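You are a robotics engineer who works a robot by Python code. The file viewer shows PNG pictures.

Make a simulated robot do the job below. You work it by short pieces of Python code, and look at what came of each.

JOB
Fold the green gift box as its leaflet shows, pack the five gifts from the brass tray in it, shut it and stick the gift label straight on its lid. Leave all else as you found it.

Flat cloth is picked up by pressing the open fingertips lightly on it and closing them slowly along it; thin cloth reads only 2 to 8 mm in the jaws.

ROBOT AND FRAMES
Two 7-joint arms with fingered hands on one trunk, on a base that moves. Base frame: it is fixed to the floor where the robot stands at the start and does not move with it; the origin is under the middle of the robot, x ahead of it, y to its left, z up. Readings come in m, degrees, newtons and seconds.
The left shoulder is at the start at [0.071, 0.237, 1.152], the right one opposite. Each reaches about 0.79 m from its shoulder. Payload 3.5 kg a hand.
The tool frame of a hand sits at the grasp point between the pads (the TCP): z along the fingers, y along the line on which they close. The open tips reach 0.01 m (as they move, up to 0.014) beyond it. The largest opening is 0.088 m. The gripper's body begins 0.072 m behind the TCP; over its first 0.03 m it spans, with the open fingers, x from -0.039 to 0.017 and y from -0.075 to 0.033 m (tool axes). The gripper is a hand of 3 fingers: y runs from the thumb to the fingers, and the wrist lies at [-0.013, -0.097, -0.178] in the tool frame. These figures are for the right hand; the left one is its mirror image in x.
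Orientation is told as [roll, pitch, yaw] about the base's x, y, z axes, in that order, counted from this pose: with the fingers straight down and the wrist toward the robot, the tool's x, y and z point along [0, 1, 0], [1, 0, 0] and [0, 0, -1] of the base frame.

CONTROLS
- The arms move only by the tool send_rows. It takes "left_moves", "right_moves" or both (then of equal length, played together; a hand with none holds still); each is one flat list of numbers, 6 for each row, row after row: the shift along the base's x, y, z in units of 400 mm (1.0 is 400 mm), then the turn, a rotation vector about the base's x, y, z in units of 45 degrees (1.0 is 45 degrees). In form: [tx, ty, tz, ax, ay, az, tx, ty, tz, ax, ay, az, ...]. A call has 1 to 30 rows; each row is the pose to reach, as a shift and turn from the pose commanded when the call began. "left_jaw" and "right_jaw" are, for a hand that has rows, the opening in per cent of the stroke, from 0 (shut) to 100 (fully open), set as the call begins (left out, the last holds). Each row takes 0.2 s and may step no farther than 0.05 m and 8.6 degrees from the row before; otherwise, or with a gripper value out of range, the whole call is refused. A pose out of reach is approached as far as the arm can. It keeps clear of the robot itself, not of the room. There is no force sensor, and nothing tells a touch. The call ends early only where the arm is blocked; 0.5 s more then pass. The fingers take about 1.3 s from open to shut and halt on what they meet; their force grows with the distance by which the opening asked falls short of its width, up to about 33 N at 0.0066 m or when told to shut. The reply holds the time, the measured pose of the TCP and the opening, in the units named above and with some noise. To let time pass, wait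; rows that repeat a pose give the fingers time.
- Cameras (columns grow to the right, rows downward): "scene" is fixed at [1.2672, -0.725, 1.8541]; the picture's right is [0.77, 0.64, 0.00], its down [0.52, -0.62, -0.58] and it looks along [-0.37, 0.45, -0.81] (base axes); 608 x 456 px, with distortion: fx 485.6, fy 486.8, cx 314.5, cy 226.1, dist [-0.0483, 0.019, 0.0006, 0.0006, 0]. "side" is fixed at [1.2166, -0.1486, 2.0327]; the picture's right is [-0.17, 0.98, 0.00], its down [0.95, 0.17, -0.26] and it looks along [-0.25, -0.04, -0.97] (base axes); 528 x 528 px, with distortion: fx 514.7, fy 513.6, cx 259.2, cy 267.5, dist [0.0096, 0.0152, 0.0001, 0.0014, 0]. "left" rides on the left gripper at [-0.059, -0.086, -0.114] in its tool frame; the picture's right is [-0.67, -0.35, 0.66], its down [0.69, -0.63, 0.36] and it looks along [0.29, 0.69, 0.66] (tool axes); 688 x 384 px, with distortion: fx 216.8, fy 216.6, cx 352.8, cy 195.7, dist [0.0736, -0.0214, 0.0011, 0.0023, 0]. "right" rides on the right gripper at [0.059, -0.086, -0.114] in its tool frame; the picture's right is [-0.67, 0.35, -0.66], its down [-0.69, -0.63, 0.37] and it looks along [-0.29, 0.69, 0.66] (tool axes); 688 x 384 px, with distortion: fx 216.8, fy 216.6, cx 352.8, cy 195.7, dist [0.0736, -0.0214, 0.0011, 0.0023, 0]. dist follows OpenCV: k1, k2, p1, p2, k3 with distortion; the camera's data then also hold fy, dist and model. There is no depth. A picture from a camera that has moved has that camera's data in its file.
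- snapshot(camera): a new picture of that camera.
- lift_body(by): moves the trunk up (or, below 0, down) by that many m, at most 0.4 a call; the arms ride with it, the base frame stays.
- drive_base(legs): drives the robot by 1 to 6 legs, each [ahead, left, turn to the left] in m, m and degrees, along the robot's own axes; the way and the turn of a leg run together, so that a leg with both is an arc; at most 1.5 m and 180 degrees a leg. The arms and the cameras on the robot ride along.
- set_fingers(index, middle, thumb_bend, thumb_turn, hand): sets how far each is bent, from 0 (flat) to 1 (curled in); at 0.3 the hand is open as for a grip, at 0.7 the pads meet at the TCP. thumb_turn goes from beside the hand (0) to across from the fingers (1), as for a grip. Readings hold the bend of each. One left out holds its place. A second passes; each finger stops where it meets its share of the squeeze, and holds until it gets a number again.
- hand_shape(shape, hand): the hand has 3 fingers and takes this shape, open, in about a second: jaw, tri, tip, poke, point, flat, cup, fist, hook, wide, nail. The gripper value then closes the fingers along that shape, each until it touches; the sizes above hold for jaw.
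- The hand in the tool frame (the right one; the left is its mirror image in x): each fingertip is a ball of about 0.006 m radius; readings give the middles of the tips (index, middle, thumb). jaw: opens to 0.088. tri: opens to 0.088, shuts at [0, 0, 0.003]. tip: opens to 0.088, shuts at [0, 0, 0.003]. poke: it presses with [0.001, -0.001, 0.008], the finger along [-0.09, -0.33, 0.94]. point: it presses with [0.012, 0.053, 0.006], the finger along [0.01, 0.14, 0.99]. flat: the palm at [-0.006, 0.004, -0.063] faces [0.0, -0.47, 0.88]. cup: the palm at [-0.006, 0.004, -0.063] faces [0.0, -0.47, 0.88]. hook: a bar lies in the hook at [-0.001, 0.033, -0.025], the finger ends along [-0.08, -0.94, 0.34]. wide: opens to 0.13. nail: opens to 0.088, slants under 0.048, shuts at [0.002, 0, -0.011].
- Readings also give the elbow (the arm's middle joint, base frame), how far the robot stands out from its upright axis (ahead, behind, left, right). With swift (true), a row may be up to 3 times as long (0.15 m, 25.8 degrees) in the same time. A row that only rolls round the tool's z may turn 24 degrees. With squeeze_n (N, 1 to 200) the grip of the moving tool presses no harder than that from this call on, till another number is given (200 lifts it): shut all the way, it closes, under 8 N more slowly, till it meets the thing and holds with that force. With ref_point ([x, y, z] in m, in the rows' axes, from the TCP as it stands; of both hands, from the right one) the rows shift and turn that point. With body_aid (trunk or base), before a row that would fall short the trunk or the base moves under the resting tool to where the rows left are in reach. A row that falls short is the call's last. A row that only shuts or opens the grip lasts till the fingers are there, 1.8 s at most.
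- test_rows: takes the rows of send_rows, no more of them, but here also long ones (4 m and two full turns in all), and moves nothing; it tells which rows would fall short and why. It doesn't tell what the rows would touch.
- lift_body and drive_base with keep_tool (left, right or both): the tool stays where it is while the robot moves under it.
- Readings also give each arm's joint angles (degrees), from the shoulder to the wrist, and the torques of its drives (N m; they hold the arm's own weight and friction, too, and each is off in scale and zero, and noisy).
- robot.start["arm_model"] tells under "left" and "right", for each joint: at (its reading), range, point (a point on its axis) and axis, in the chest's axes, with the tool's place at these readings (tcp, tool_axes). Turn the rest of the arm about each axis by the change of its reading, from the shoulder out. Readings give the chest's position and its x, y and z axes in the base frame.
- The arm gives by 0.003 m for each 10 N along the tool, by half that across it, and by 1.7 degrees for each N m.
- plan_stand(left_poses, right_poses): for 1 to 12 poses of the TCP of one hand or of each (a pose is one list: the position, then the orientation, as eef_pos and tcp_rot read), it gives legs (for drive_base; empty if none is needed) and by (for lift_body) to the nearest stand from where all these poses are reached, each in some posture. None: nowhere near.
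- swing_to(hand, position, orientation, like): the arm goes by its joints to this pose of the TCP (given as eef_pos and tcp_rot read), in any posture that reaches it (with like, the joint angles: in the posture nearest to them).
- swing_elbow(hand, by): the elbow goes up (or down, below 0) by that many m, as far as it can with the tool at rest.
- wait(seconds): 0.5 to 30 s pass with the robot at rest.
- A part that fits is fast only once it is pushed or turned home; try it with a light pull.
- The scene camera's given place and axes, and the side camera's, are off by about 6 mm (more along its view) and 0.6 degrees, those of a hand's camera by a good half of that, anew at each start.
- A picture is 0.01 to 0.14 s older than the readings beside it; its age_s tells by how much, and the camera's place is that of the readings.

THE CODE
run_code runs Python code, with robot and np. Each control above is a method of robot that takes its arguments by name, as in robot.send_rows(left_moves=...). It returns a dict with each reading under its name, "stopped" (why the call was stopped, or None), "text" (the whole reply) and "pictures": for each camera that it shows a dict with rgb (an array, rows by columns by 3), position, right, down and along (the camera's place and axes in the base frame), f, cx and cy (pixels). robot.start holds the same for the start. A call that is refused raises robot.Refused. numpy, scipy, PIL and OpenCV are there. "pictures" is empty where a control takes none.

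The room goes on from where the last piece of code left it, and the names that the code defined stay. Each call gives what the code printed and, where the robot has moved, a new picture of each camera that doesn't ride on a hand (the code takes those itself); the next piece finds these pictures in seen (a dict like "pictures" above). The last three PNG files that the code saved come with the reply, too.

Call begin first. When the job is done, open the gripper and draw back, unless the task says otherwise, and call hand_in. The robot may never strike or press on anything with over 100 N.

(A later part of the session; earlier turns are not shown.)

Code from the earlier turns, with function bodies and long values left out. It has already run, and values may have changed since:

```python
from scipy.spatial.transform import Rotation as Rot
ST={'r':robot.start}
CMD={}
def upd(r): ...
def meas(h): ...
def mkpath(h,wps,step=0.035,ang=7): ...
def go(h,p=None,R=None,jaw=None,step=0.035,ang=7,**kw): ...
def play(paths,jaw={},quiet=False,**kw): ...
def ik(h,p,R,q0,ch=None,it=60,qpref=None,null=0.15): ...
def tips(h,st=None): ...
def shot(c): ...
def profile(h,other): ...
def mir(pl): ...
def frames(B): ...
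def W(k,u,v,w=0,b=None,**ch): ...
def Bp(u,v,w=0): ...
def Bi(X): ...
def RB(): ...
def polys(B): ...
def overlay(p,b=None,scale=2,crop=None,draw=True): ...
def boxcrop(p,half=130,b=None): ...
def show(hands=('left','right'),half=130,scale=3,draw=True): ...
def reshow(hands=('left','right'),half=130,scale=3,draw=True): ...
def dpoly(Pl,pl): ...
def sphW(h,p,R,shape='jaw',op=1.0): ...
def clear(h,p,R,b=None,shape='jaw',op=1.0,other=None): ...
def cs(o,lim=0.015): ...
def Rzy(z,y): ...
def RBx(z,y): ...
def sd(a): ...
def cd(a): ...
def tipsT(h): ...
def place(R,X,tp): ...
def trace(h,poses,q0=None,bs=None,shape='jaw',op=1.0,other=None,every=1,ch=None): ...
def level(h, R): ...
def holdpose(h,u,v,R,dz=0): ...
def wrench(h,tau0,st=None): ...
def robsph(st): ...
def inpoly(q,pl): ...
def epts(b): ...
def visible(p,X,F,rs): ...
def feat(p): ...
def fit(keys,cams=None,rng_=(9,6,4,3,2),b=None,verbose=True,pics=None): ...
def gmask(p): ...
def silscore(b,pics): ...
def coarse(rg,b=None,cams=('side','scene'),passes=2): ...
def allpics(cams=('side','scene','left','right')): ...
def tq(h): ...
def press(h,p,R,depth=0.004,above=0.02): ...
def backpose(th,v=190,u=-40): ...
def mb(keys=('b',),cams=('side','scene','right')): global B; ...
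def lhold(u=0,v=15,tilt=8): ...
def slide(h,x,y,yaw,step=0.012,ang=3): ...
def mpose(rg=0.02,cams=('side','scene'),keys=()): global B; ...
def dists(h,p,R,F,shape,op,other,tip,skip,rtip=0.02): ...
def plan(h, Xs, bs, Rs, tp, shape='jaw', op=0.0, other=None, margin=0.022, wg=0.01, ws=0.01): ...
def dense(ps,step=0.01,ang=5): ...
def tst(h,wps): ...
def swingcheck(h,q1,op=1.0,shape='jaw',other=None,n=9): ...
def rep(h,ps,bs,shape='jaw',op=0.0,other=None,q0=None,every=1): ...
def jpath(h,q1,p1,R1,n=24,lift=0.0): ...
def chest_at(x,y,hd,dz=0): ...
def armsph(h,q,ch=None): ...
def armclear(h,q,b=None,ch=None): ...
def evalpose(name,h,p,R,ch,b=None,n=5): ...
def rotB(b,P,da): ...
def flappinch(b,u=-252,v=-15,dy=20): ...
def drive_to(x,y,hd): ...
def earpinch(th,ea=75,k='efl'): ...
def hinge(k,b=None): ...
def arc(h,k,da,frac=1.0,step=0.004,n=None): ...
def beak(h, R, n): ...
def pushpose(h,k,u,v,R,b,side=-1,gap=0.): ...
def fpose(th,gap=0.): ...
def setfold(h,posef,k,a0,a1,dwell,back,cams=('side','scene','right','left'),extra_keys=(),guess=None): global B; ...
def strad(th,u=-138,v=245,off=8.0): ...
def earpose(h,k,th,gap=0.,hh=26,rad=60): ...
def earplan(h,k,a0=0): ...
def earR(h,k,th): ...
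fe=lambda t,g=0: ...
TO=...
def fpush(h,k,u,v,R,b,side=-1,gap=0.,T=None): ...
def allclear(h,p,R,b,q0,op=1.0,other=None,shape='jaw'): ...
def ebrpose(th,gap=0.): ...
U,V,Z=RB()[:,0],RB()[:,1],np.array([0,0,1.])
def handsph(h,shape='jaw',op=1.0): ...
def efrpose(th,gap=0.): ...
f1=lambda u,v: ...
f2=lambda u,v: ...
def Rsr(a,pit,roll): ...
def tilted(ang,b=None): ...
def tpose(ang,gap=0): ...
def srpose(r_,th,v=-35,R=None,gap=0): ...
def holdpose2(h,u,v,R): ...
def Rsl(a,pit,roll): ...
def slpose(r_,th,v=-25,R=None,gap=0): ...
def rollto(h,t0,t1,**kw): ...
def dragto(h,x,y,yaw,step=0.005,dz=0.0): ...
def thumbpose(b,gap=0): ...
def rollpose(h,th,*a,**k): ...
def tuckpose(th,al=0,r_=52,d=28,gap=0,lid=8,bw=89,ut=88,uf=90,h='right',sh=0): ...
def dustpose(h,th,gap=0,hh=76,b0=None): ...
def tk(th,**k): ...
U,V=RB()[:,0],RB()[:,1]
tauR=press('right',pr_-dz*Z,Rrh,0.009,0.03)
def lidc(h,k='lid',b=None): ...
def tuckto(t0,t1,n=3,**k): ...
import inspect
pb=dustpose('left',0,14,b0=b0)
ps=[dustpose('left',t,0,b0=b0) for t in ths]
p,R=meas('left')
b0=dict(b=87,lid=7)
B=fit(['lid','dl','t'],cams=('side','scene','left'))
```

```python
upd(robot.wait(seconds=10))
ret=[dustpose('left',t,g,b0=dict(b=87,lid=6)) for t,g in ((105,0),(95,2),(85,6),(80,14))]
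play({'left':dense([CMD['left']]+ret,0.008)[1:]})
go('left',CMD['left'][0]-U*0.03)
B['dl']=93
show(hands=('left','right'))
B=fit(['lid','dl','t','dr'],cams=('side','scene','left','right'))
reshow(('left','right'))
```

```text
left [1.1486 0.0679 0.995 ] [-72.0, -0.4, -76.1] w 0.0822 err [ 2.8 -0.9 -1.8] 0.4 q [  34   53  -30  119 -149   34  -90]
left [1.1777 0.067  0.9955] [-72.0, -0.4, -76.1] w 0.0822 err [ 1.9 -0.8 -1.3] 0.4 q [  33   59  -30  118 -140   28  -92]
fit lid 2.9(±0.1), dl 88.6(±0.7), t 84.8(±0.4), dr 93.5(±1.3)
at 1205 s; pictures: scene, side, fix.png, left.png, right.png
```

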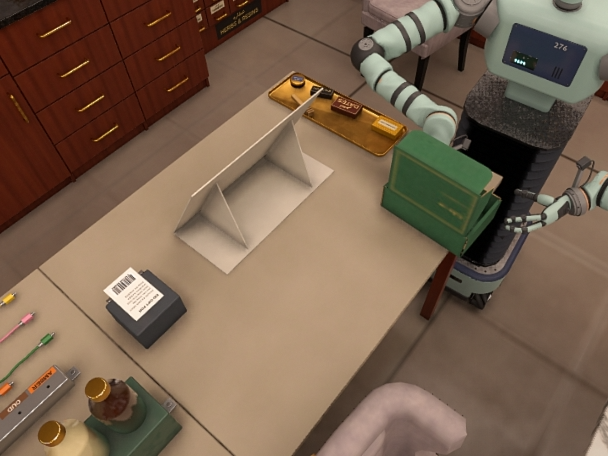

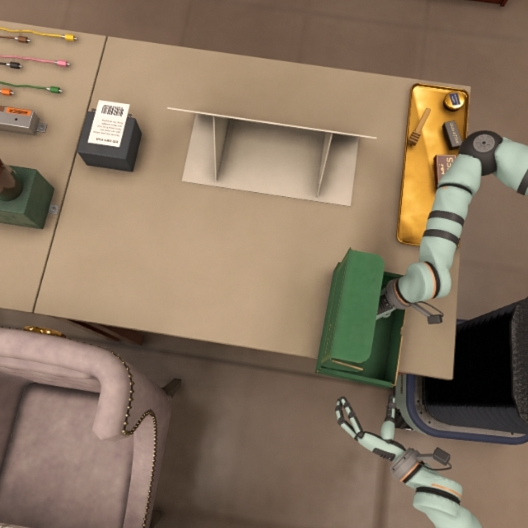

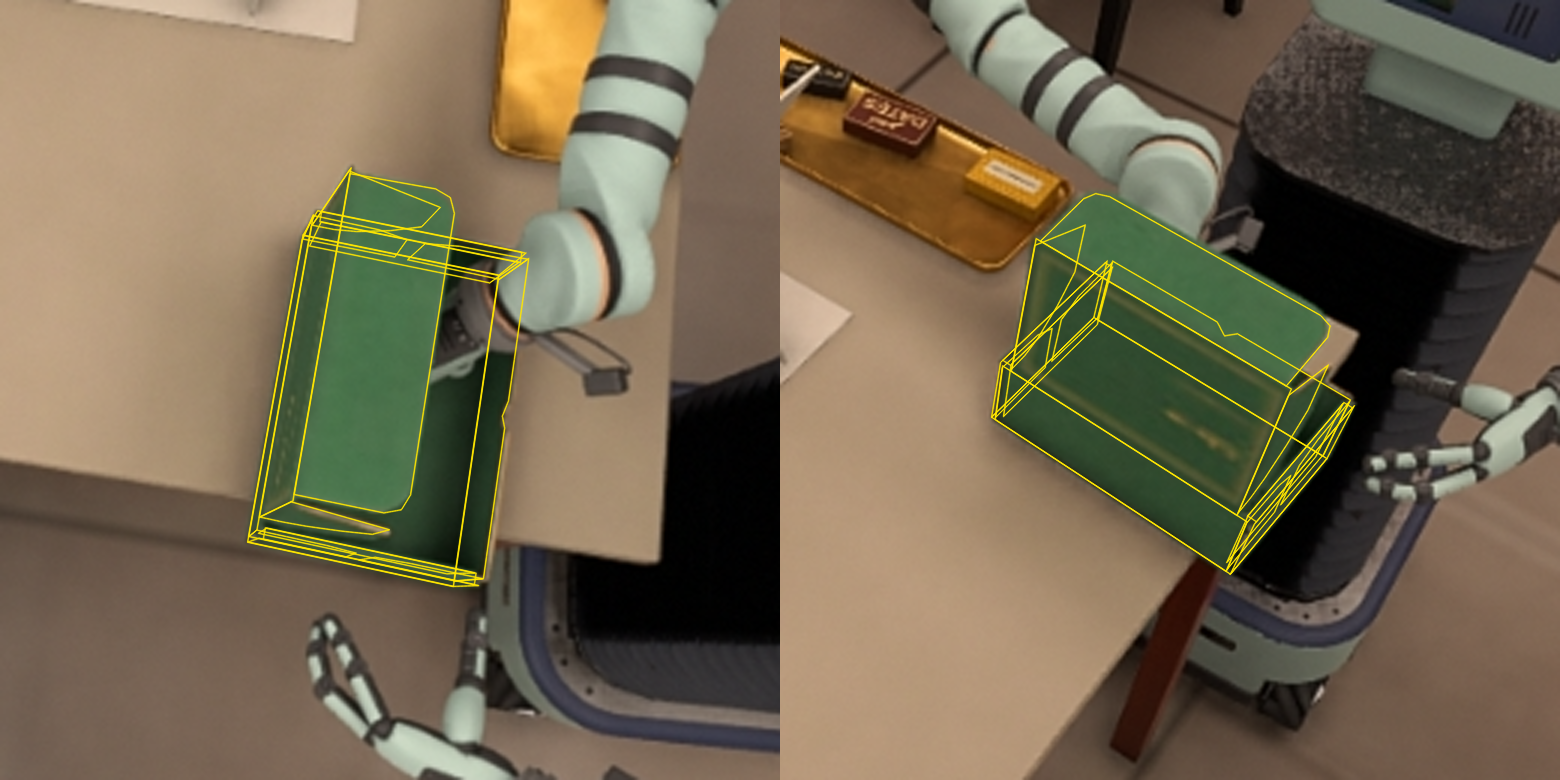

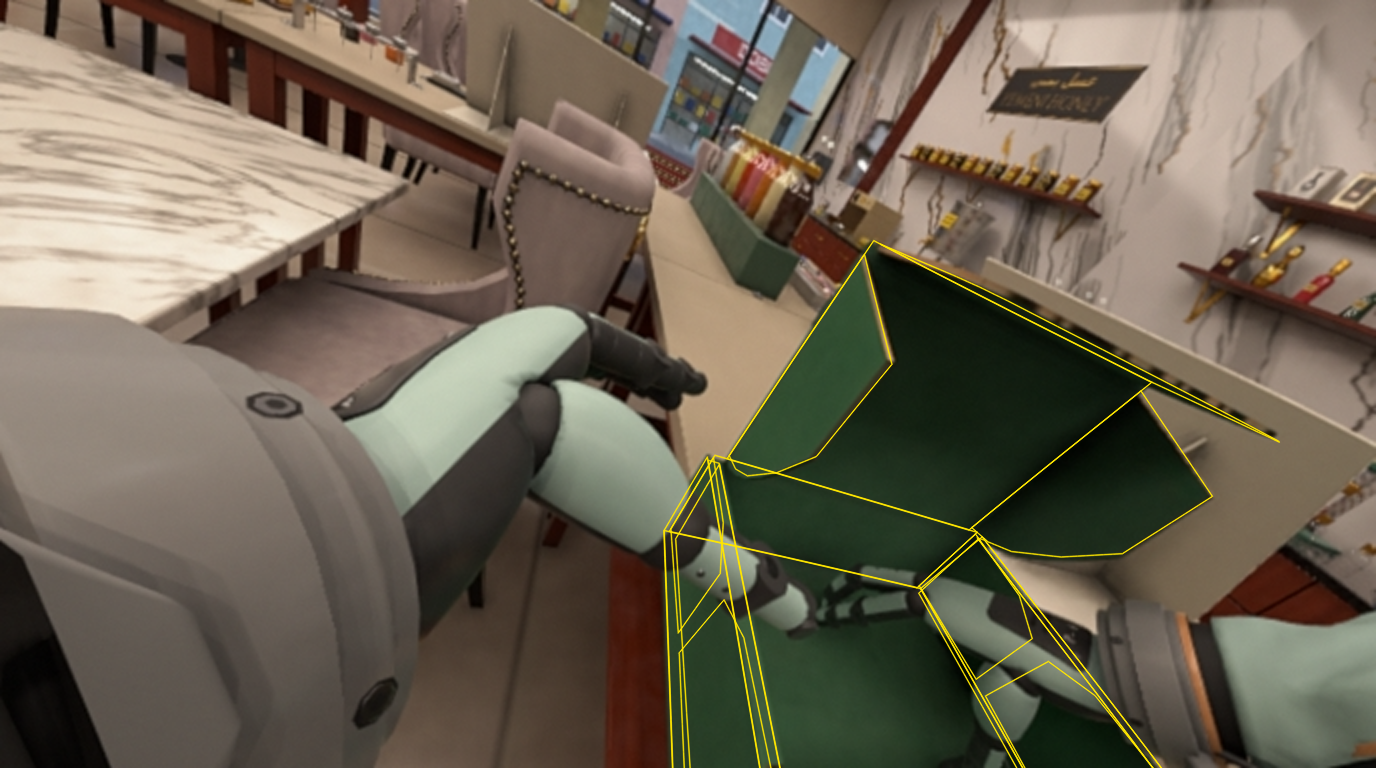

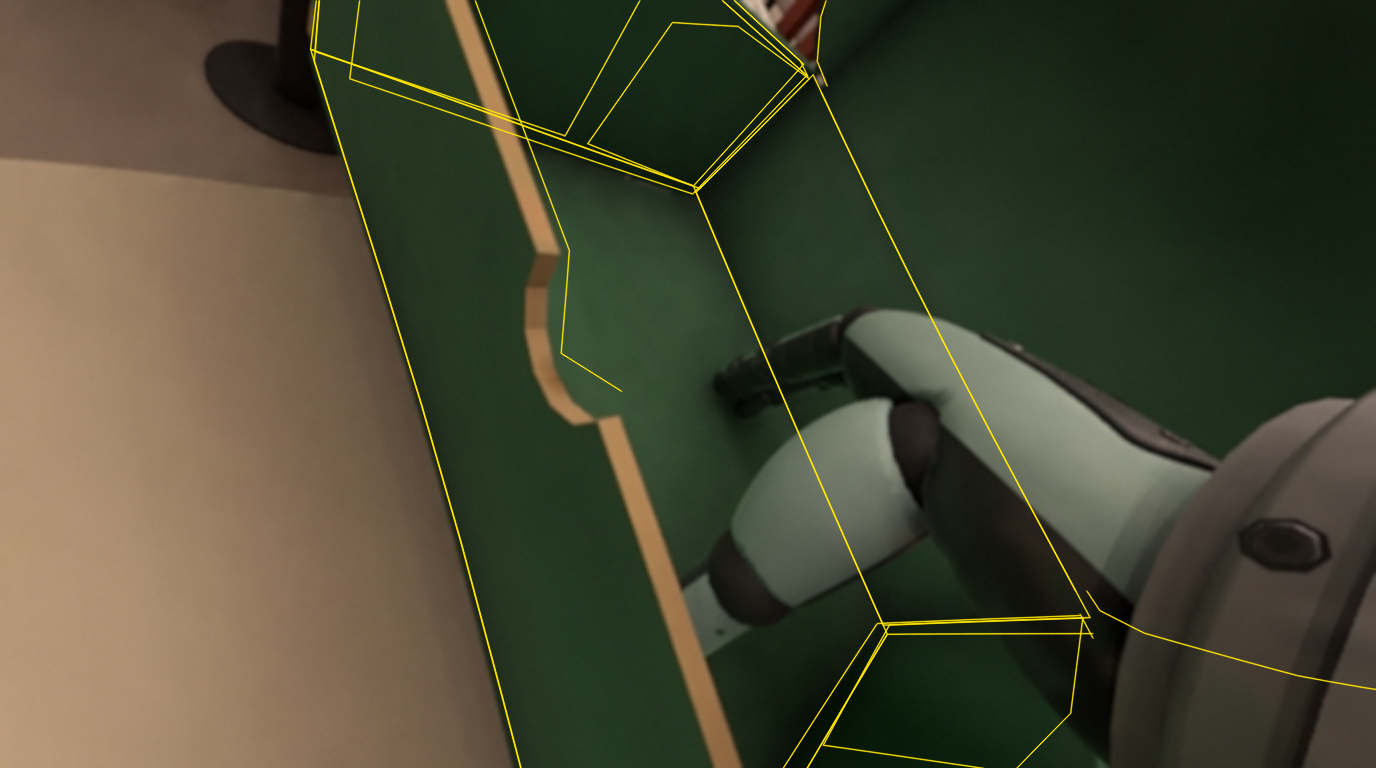

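```python
b0=dict(b=87,lid=6)
play({'left':dense([CMD['left']]+[dustpose('left',t,g,b0=b0) for t,g in ((80,14),(85,6),(95,0),(105,0),(112,0),(118,0))],0.008)[1:]})
B['dl']=120;B['lid']=6
show(hands=('left',));B=fit(['lid','dl'],cams=('side','scene','left'))
upd(robot.wait(seconds=15))
play({'left':dense([CMD['left']]+[dustpose('left',t,g,b0=b0) for t,g in ((108,0),(98,2),(88,6),(82,14))],0.008)[1:]})
go('left',CMD['left'][0]-U*0.03)
B['dl']=93;B['lid']=3
show(hands=('left','right'))
B=fit(['lid','dl','t','dr'],cams=('side','scene','left','right'))
reshow(('left',))
```

```text
left [1.102  0.0699 0.9945] [-72.1, -0.4, -76.0] w 0.0866 err [ 2.2 -1.4 -2.2] 0.4 q [  36   44  -32  120 -160   43  -88]
fit lid 1.9(±0.1), dl 116.2(±1.5)
left [1.1449 0.0689 0.9946] [-72.0, -0.4, -76.1] w 0.0867 err [ 0.7 -0.9 -2.1] 0.4 q [  34   52  -30  120 -149   35  -90]
left [1.1756 0.067  0.9959] [-72.1, -0.4, -76.1] w 0.0867 err [ 1.4 -1.8 -0.8] 0.4 q [  32   58  -30  118 -141   29  -91]
fit lid 2.7(±0.1), dl 90.0(±0.7), t 84.6(±0.4), dr 90.8(±1.4)
at 1231 s; pictures: scene, side, right.png, fix.png, left.png
```

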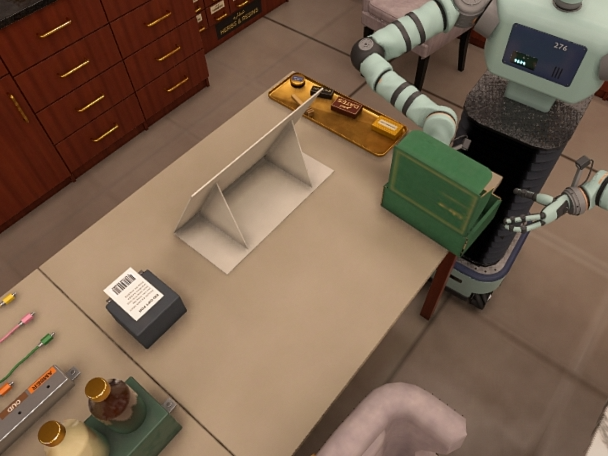

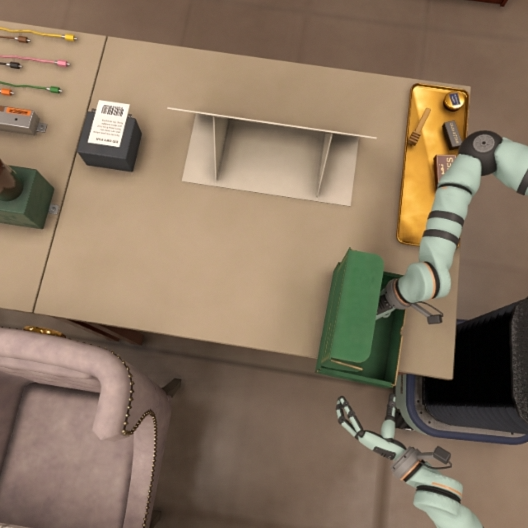

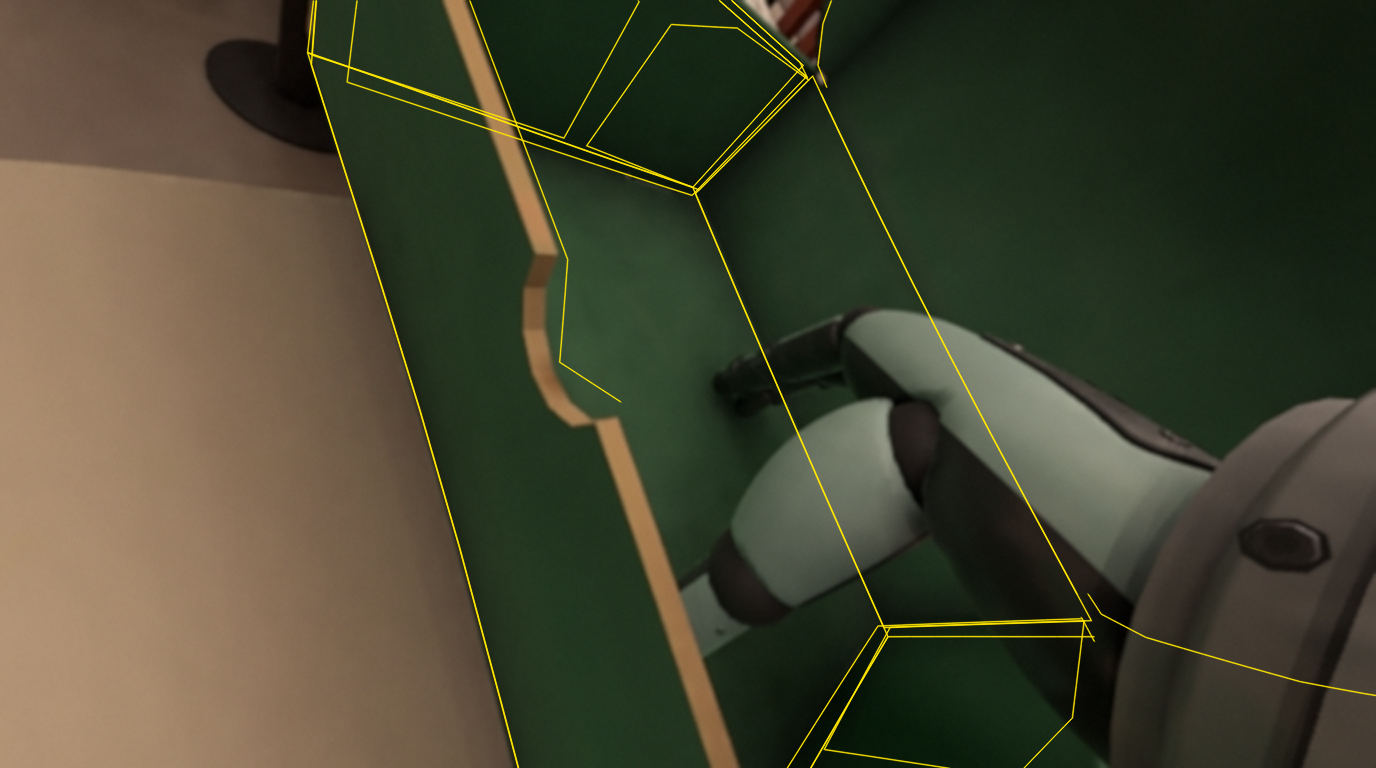

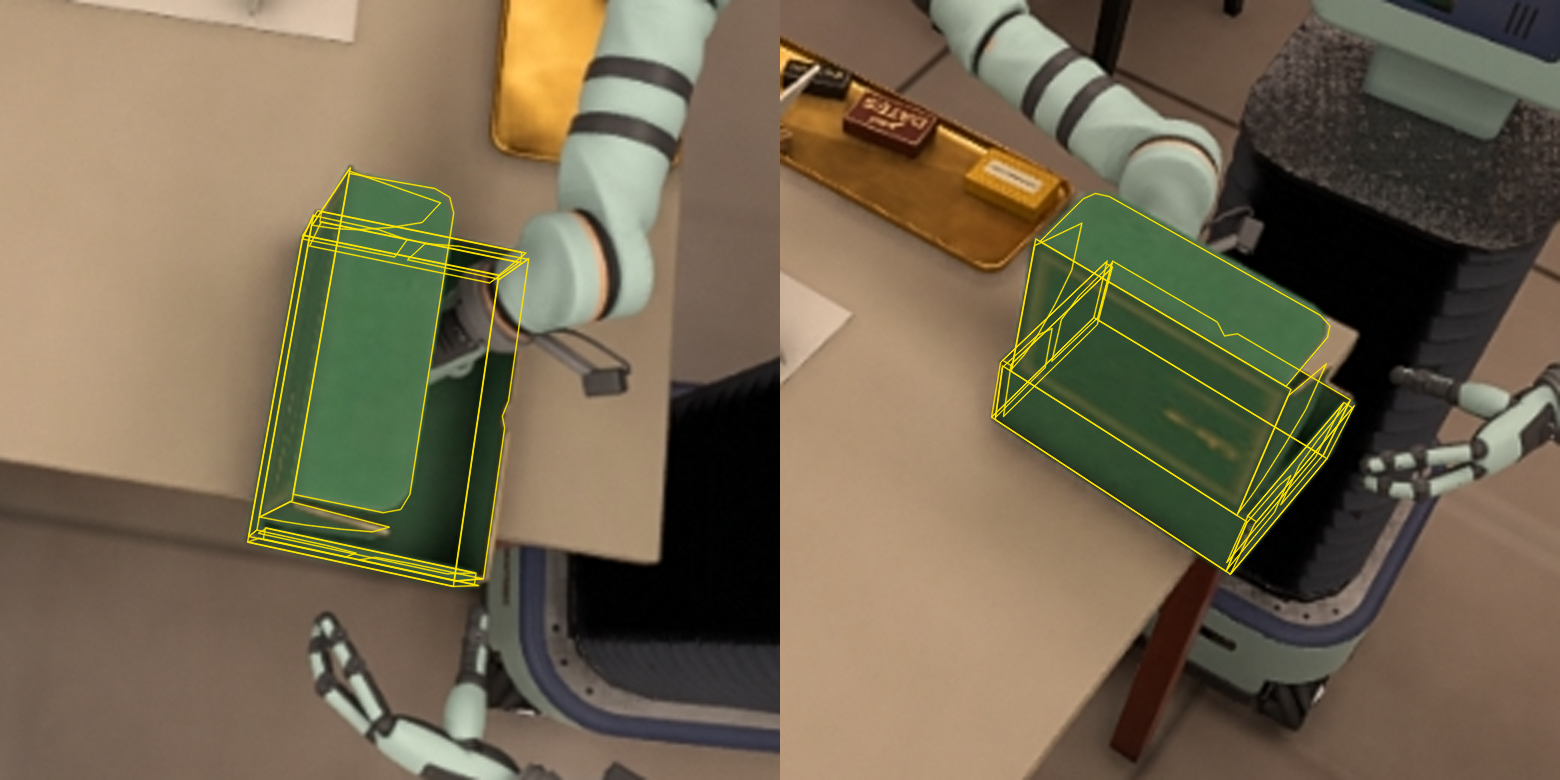

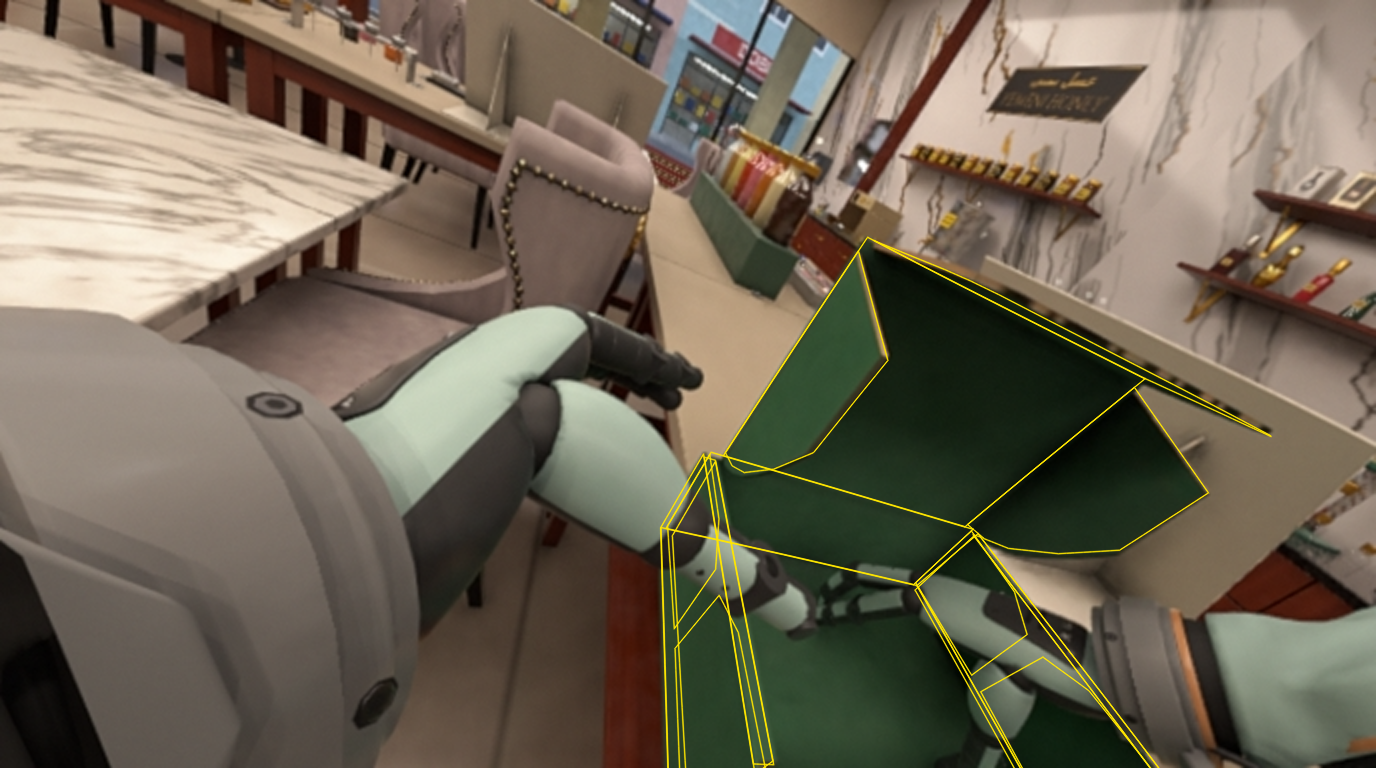

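```python
b0=dict(b=87,lid=7)
pe=dustpose('left',115,0,b0=b0);pe=(pe[0]+U*0.006,pe[1])
play({'left':dense([CMD['left']]+[dustpose('left',t,g,b0=b0) for t,g in ((80,14),(85,6),(95,0),(105,0))]+[pe],0.008)[1:]})
B['dl']=122;B['lid']=5
show(hands=('left',));B=fit(['lid','dl'],cams=('side','scene','left'));print([np.round(Bi(t),1) for t in tips('left')])
upd(robot.wait(seconds=10))
play({'left':dense([CMD['left']]+[dustpose('left',t,g,b0=b0) for t,g in ((108,0),(98,2),(88,6),(82,14))],0.008)[1:]})
go('left',CMD['left'][0]-U*0.03)
B['dl']=93;B['lid']=3
show(hands=('left',))
B=fit(['lid','dl','t'],cams=('side','scene','left'))
reshow(('left',))
```

```text
left [1.097  0.072  0.9947] [-72.0, -0.4, -76.0] w 0.0877 err [ 0.8 -1.6 -1.1] 0.4 q [  35   43  -33  121 -162   44  -88]
fit lid 2.8(±0.1), dl 122.6(±1.8)
[array([-92.4,  32.4, 146.5]), array([-95.2,  30.5, 132.4]), array([-66.8, -65.1, 141.9])]
left [1.1448 0.0694 0.9946] [-72.0, -0.4, -76.1] w 0.0821 err [ 0.5 -1.7 -1.2] 0.4 q [  33   52  -30  120 -150   35  -90]
left [1.1747 0.0684 0.9938] [-72.0, -0.5, -76.2] w 0.0821 err [ 0.5 -1.6 -2. ] 0.5 q [  32   58  -30  118 -141   29  -91]
fit lid 2.6(±0.1), dl 95.7(±0.7), t 83.6(±0.4)
at 1251 s; pictures: scene, side, fix.png, left.png
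```

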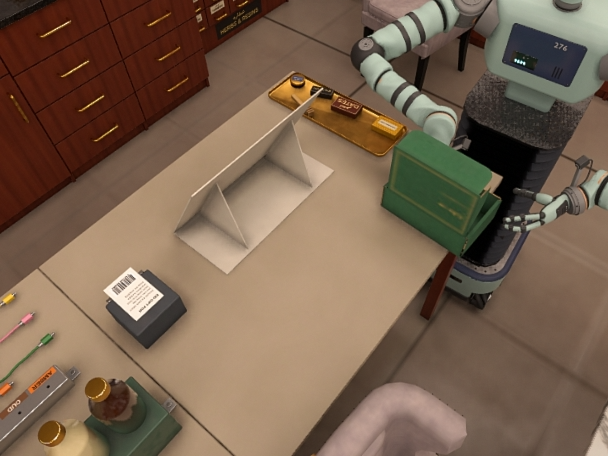

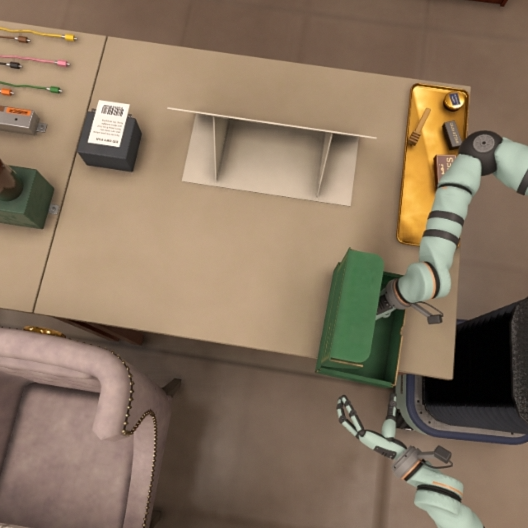

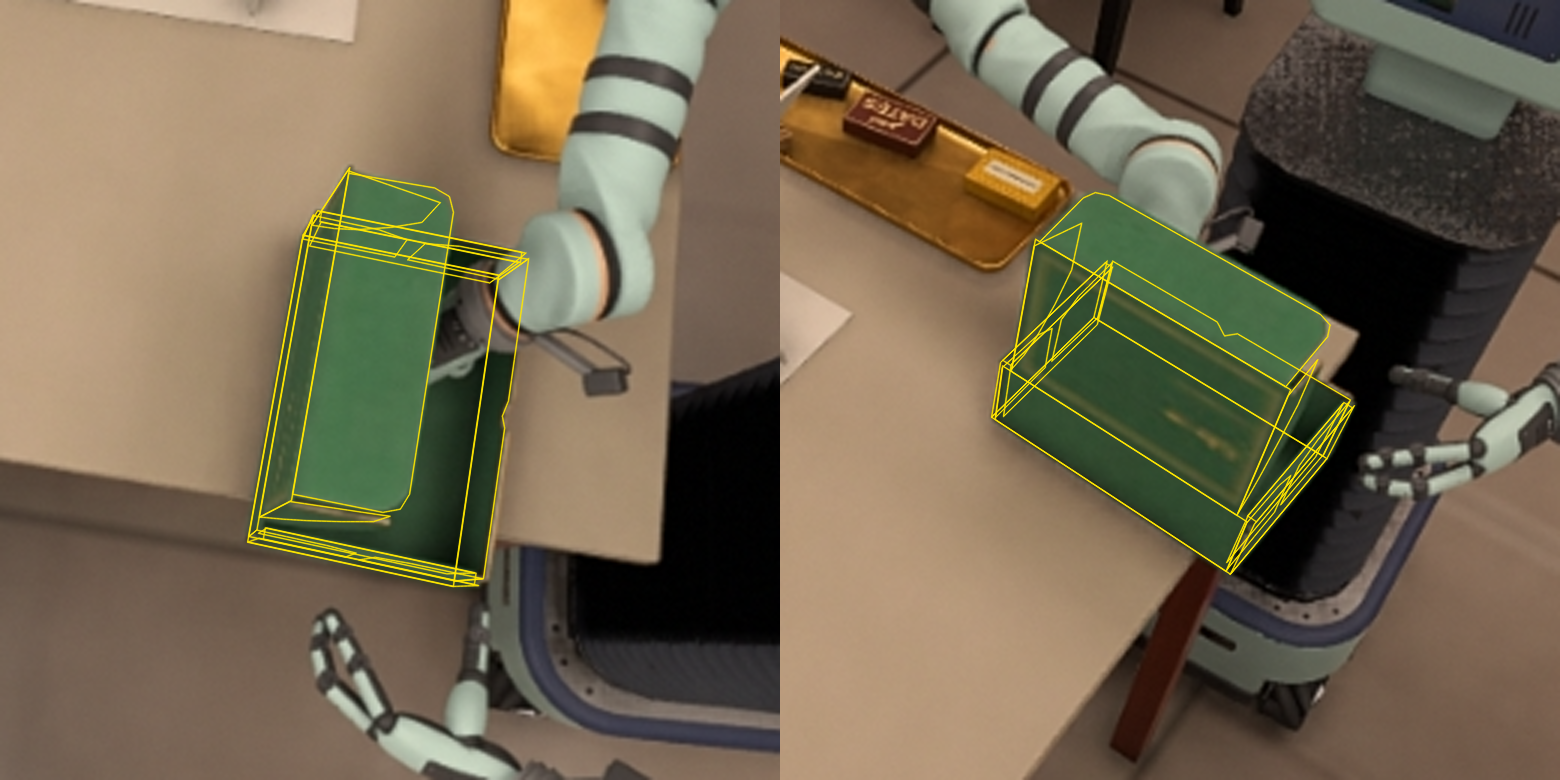

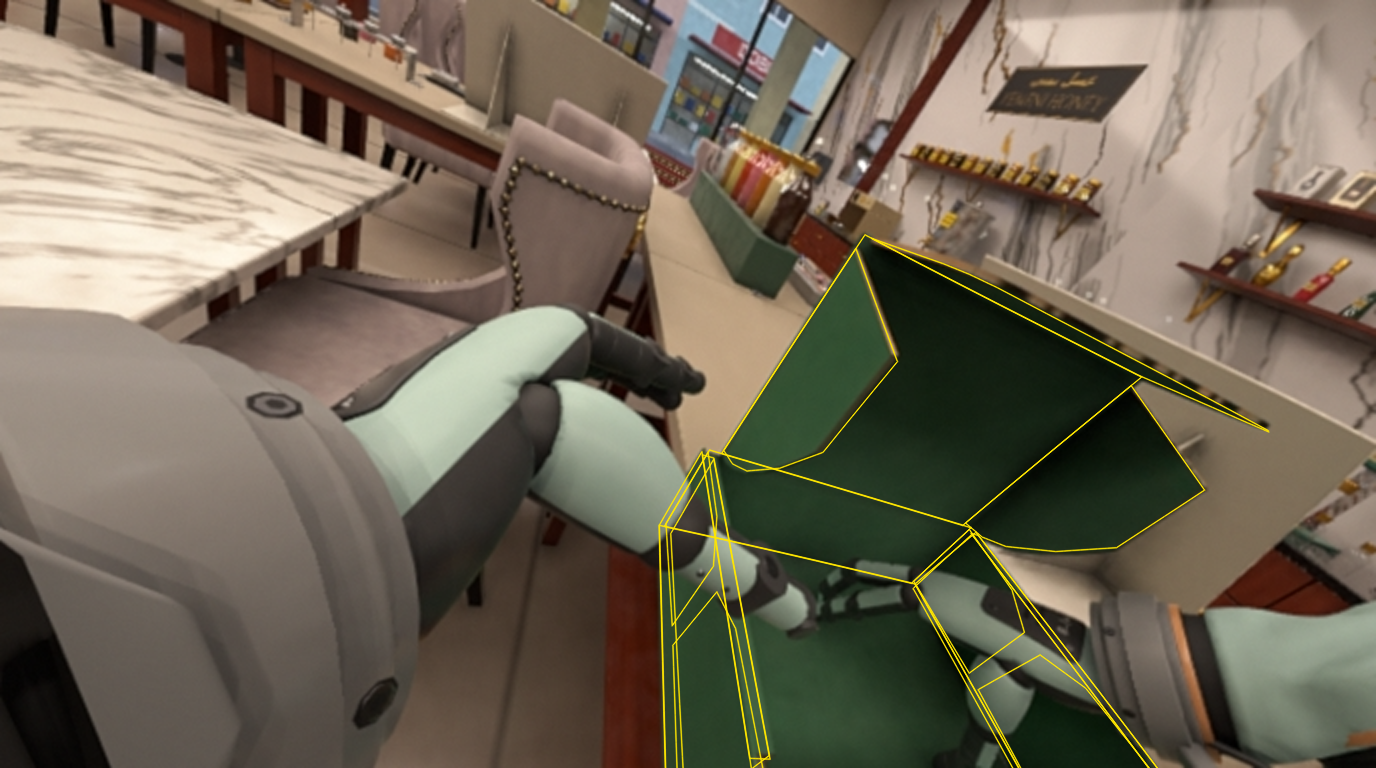

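```python
pR,RR=meas('right');print(np.round(Bi(pR),1),np.round(RB().T@RR,2))
pc,Rc=CMD['right']
wps=[(pc+Z*0.03,Rc),(pc+Z*0.07-V*0.01,Rc),(pc+Z*0.11-V*0.05+U*0.03,Rc),(pc+Z*0.17-V*0.09+U*0.12,Rc)]
path=mkpath('right',wps,0.02)
rep('right',path,None,op=1.0)
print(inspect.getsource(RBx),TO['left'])
Rpl=RBx((cd(22),0,-sd(22)),(0,1,0))
def lpush(u,w=25,v=0):
    T=TO['left']@Rpl.T; m=(T[np.argmax(T[:2]@U)]+T[2])/2
    return Bp(u-2.6-6.5,v,w)-m,Rpl
print((TO['left']@Rpl.T)@RB())
pl=mkpath('left',[lpush(-160,60),lpush(-140),lpush(-122),lpush(-62)],0.02)
rep('left',pl,None,op=1.0,every=2)
```

```text
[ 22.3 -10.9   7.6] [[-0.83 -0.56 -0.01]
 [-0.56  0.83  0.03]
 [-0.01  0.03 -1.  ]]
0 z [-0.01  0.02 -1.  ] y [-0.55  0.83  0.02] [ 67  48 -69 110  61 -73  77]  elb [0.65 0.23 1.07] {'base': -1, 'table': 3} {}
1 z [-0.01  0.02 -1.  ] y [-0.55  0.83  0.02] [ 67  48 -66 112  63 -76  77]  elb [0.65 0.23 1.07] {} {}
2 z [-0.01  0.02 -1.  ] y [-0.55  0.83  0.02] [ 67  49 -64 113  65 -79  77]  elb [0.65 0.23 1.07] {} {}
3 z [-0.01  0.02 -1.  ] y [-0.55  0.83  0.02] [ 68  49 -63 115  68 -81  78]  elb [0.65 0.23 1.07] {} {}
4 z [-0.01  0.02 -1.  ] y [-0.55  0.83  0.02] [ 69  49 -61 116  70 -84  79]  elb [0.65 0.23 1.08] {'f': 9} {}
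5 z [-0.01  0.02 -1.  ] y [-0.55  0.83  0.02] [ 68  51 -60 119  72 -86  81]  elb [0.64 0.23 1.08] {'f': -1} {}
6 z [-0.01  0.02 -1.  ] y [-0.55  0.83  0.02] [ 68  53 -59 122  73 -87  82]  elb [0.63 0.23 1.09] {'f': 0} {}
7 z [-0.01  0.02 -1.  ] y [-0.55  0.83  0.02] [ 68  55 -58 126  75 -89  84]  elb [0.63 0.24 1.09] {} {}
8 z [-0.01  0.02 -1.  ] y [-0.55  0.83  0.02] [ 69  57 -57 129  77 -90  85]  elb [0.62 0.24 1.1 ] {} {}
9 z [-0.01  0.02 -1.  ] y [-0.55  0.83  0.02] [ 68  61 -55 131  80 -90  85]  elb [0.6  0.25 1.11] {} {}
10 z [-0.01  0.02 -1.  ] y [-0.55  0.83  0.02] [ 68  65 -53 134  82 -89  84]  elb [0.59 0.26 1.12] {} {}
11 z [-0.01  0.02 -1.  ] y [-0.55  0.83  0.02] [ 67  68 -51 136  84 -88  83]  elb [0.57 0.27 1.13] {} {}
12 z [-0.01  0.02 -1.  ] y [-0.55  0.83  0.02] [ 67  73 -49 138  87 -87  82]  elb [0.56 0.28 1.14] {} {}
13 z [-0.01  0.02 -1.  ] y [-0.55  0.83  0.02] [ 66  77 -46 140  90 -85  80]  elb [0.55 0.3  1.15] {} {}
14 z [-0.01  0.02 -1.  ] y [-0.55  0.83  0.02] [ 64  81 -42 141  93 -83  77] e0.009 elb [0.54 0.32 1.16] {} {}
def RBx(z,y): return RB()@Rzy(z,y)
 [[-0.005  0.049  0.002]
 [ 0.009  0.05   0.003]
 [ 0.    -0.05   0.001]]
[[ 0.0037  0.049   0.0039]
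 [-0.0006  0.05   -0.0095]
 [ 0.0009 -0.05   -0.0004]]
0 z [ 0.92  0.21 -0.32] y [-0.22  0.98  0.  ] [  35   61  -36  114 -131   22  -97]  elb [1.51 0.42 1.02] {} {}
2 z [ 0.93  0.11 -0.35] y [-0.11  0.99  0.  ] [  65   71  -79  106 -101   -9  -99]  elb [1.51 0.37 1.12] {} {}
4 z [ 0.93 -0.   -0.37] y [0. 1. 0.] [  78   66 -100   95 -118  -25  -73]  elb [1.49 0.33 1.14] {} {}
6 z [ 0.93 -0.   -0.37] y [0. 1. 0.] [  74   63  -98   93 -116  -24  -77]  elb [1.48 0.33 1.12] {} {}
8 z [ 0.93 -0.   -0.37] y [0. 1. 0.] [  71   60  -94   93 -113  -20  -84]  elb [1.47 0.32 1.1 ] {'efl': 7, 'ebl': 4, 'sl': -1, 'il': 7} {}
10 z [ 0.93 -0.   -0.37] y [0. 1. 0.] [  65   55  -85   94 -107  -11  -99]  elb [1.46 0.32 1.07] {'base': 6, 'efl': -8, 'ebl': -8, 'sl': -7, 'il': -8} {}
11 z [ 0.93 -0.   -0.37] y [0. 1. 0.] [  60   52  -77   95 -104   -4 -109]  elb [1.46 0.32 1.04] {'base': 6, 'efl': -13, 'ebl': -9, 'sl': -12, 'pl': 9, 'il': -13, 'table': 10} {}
at 1251 s; pictures: none, as the robot has not moved
```

```python
wps=[(pc+Z*0.03,Rc),(pc+Z*0.095-V*0.005,Rc),(pc+Z*0.125-V*0.04+U*0.01,Rc),(pc+Z*0.14-V*0.07+U*0.05,Rc)]
path=mkpath('right',wps,0.02)
q=np.array(ST['r']['right_joint angles'])
for p,R in path:
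    q,e,_=ik('right',p,R,q,None,it=25,null=0.02);print(np.round(Bi(p)),cs(clear('right',p,R,B,'jaw',1.0),0.03),cs(armclear('right',q,B),0.05),np.round(q))
```

```text
[ 24. -12.   9.] {'base': -1, 'f': 17, 'table': 3} {} [ 67.  48. -69. 110.  61. -73.  77.]
[ 24. -12.  24.] {'base': 14, 'f': 18, 'table': 18} {} [ 67.  48. -66. 112.  63. -76.  77.]
[ 24. -14.  40.] {'f': 17} {} [ 68.  49. -64. 113.  66. -79.  77.]
[ 24. -15.  56.] {'f': 16} {} [ 69.  49. -62. 114.  69. -81.  78.]
[ 24. -16.  72.] {'f': 15} {} [ 70.  50. -61. 115.  72. -83.  78.]
[ 24. -17.  89.] {'f': 17} {} [ 71.  50. -59. 116.  74. -86.  79.]
[ 27. -29.  99.] {'f': 16} {} [ 72.  51. -59. 119.  76. -88.  81.]
[ 30. -41. 109.] {'f': 24} {} [ 72.  53. -58. 122.  78. -90.  83.]
[ 34. -52. 119.] {} {} [ 73.  54. -58. 125.  80. -92.  86.]
[ 47. -62. 124.] {} {} [ 73.  57. -57. 128.  81. -92.  87.]
[ 60. -72. 129.] {} {} [ 72.  60. -56. 132.  82. -92.  87.]
[ 74. -82. 134.] {} {} [ 71.  64. -55. 135.  84. -91.  88.]
at 1251 s; pictures: none, as the robot has not moved
```

```python
play({'right':mkpath('right',wps,0.012)})
pl=mkpath('left',[lpush(-160,60),lpush(-135,27)],0.02)
tst('left',[lpush(-160,60),lpush(-135,27),lpush(-62,27)])
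play({'left':pl},{'left':99})
go('left',None,None,jaw=100)
show(hands=('left','right'))
B=fit(['pose','lid'],cams=('side','scene','left'));reshow(('left','right'))
print([np.round(Bi(t),1) for t in tips('left')])
```

```text
right [0.9414 0.1419 0.9902] [-0.3, -0.7, -58.2] w 0.0829 err [-2.7 -0.6  4. ] 0.5 q [ 80  67 -64 136  84 -85  89]
every row is in reach
left [1.1611 0.0508 0.876 ] [-67.9, -0.1, -92.1] w 0.0821 err [-0.2 -1.  -1.7] 0.1 q [  71   62  -95   93 -115  -22  -81]
left [1.1612 0.0508 0.8761] [-67.9, -0.1, -92.1] w 0.0878 err [-0.1 -1.  -1.6] 0.1 q [  71   62  -95   93 -115  -22  -81]
fit x 1.0146(±0.2), y 0.0585(±0.1), yaw -182.5(±0.1), lid 2.3(±0.1)
[array([-142.7,   50.2,   27. ]), array([-147.7,   51.1,   13.6]), array([-145.6,  -48.5,   23.5])]
at 1261 s; pictures: scene, side, fix.png, left.png, right.png
```

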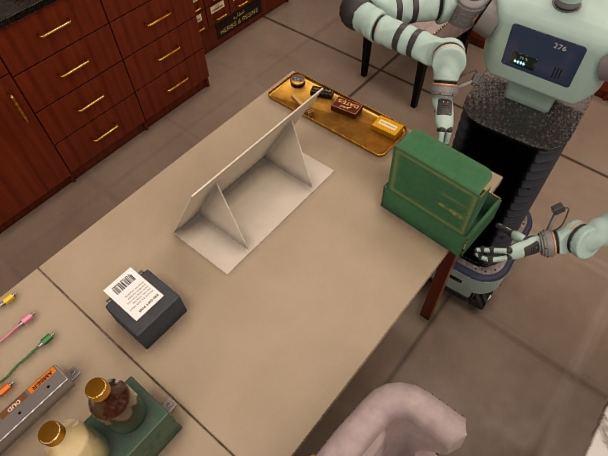

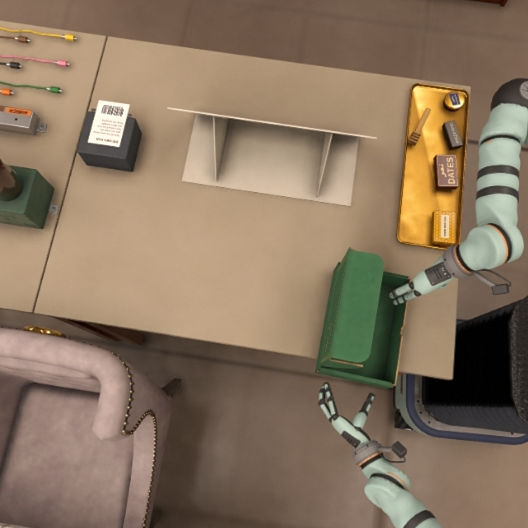

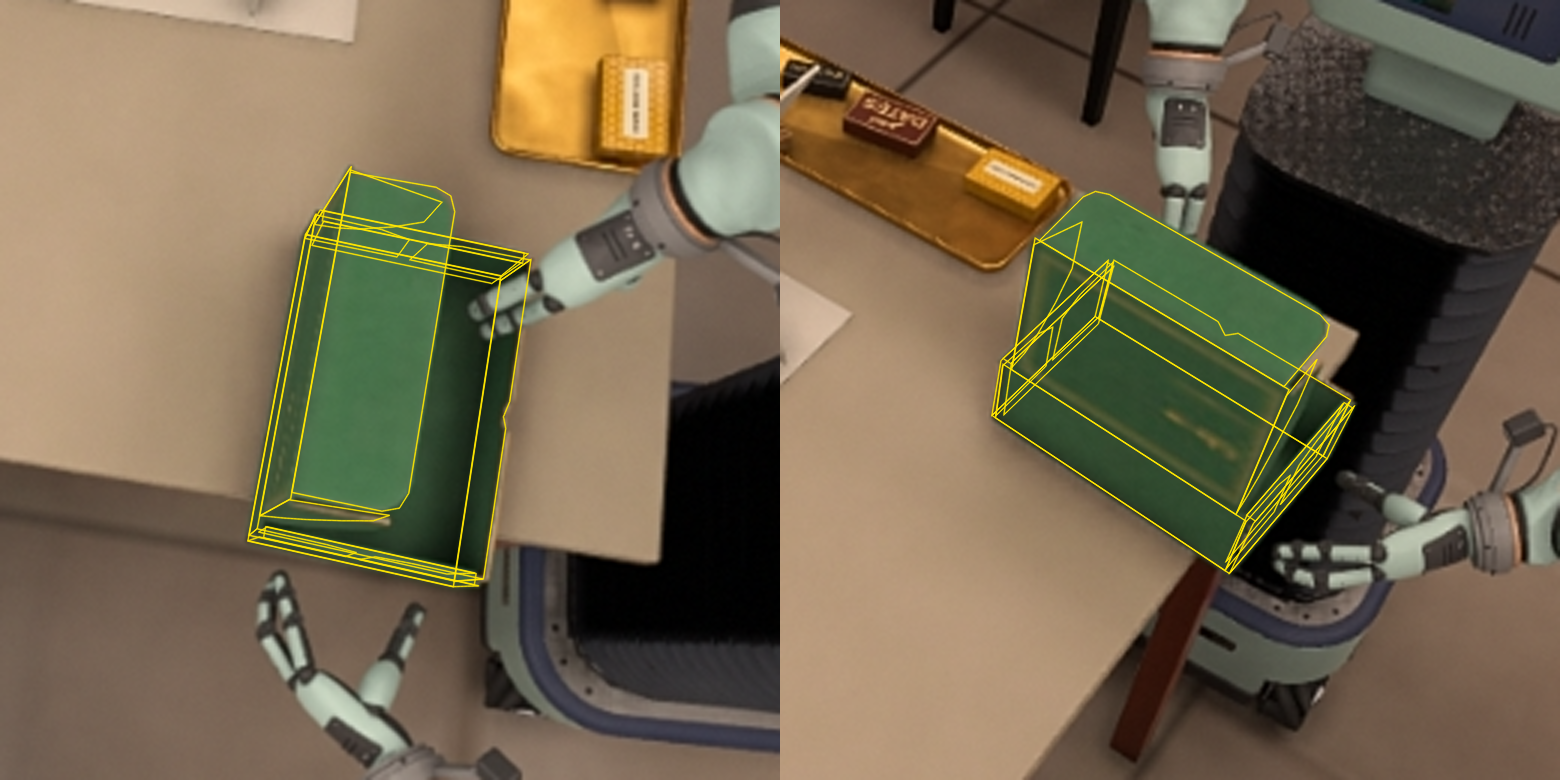

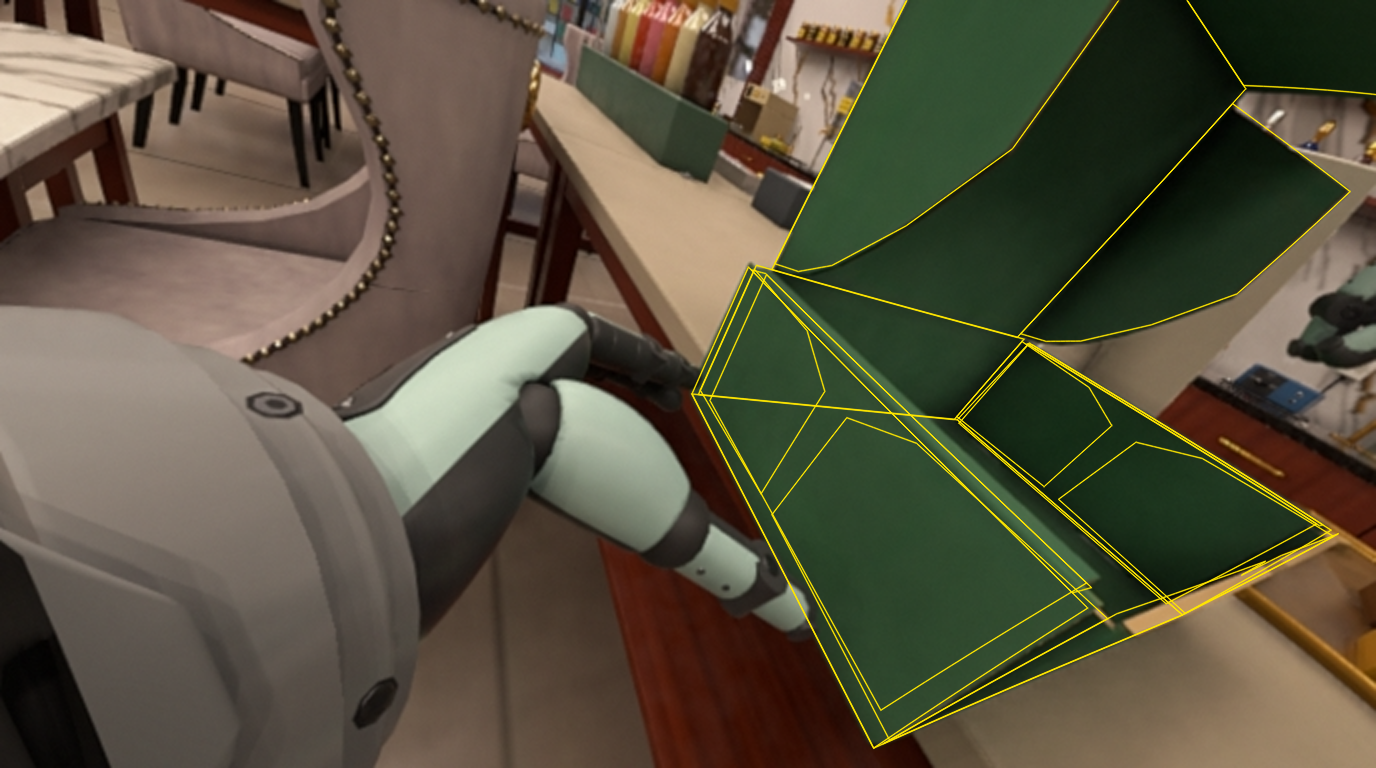

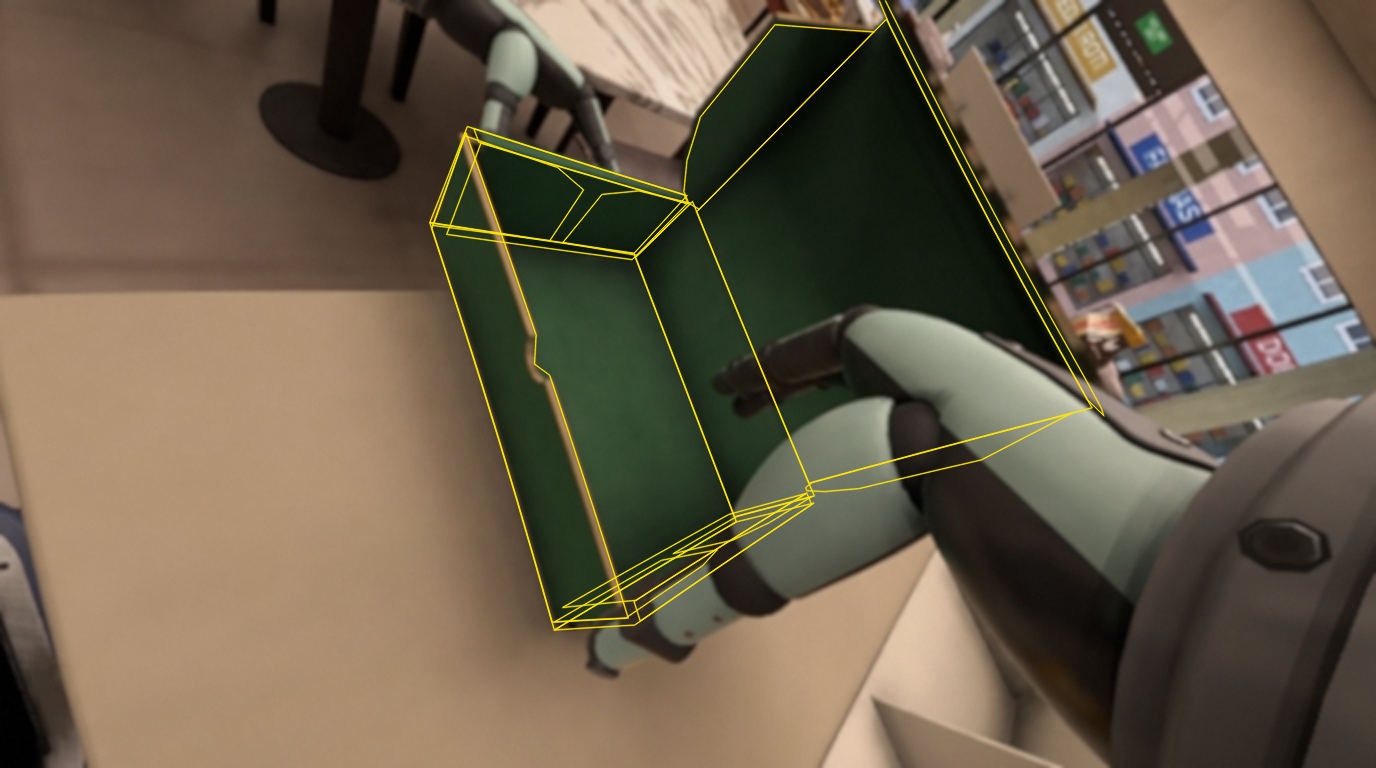

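```python
p_,R_=CMD['left']
go('left',p_+U*0.073+Z*0.002,step=0.005)
go('left',CMD['left'][0]-U*0.03+Z*0.01,step=0.01)
B['x']-=0.06
show(hands=('left','right'))
B=coarse({'x':0.012,'y':0.01,'yaw':4})
B=fit(['pose','lid'],cams=('side','scene','left','right'));reshow(('left','right'))
```

```text
left [1.0896 0.0531 0.878 ] [-67.9, -0.1, -92.1] w 0.0871 err [ 1.3 -1.3 -1.7] 0.1 q [  59   53  -74   96 -110   -2 -105]
left [1.1195 0.0503 0.8887] [-67.9, -0.1, -92.1] w 0.0873 err [ 1.2 -3.  -1. ] 0.1 q [  68   59  -87   97 -107  -12  -96]
coarse {'x': 0.958, 'y': 0.067, 'yaw': -184.063}
fit x 0.9586(±0.1), y 0.0645(±0.1), yaw -183.8(±0.1), lid 3.3(±0.1)
at 1265 s; pictures: scene, side, fix.png, left.png, right.png
```

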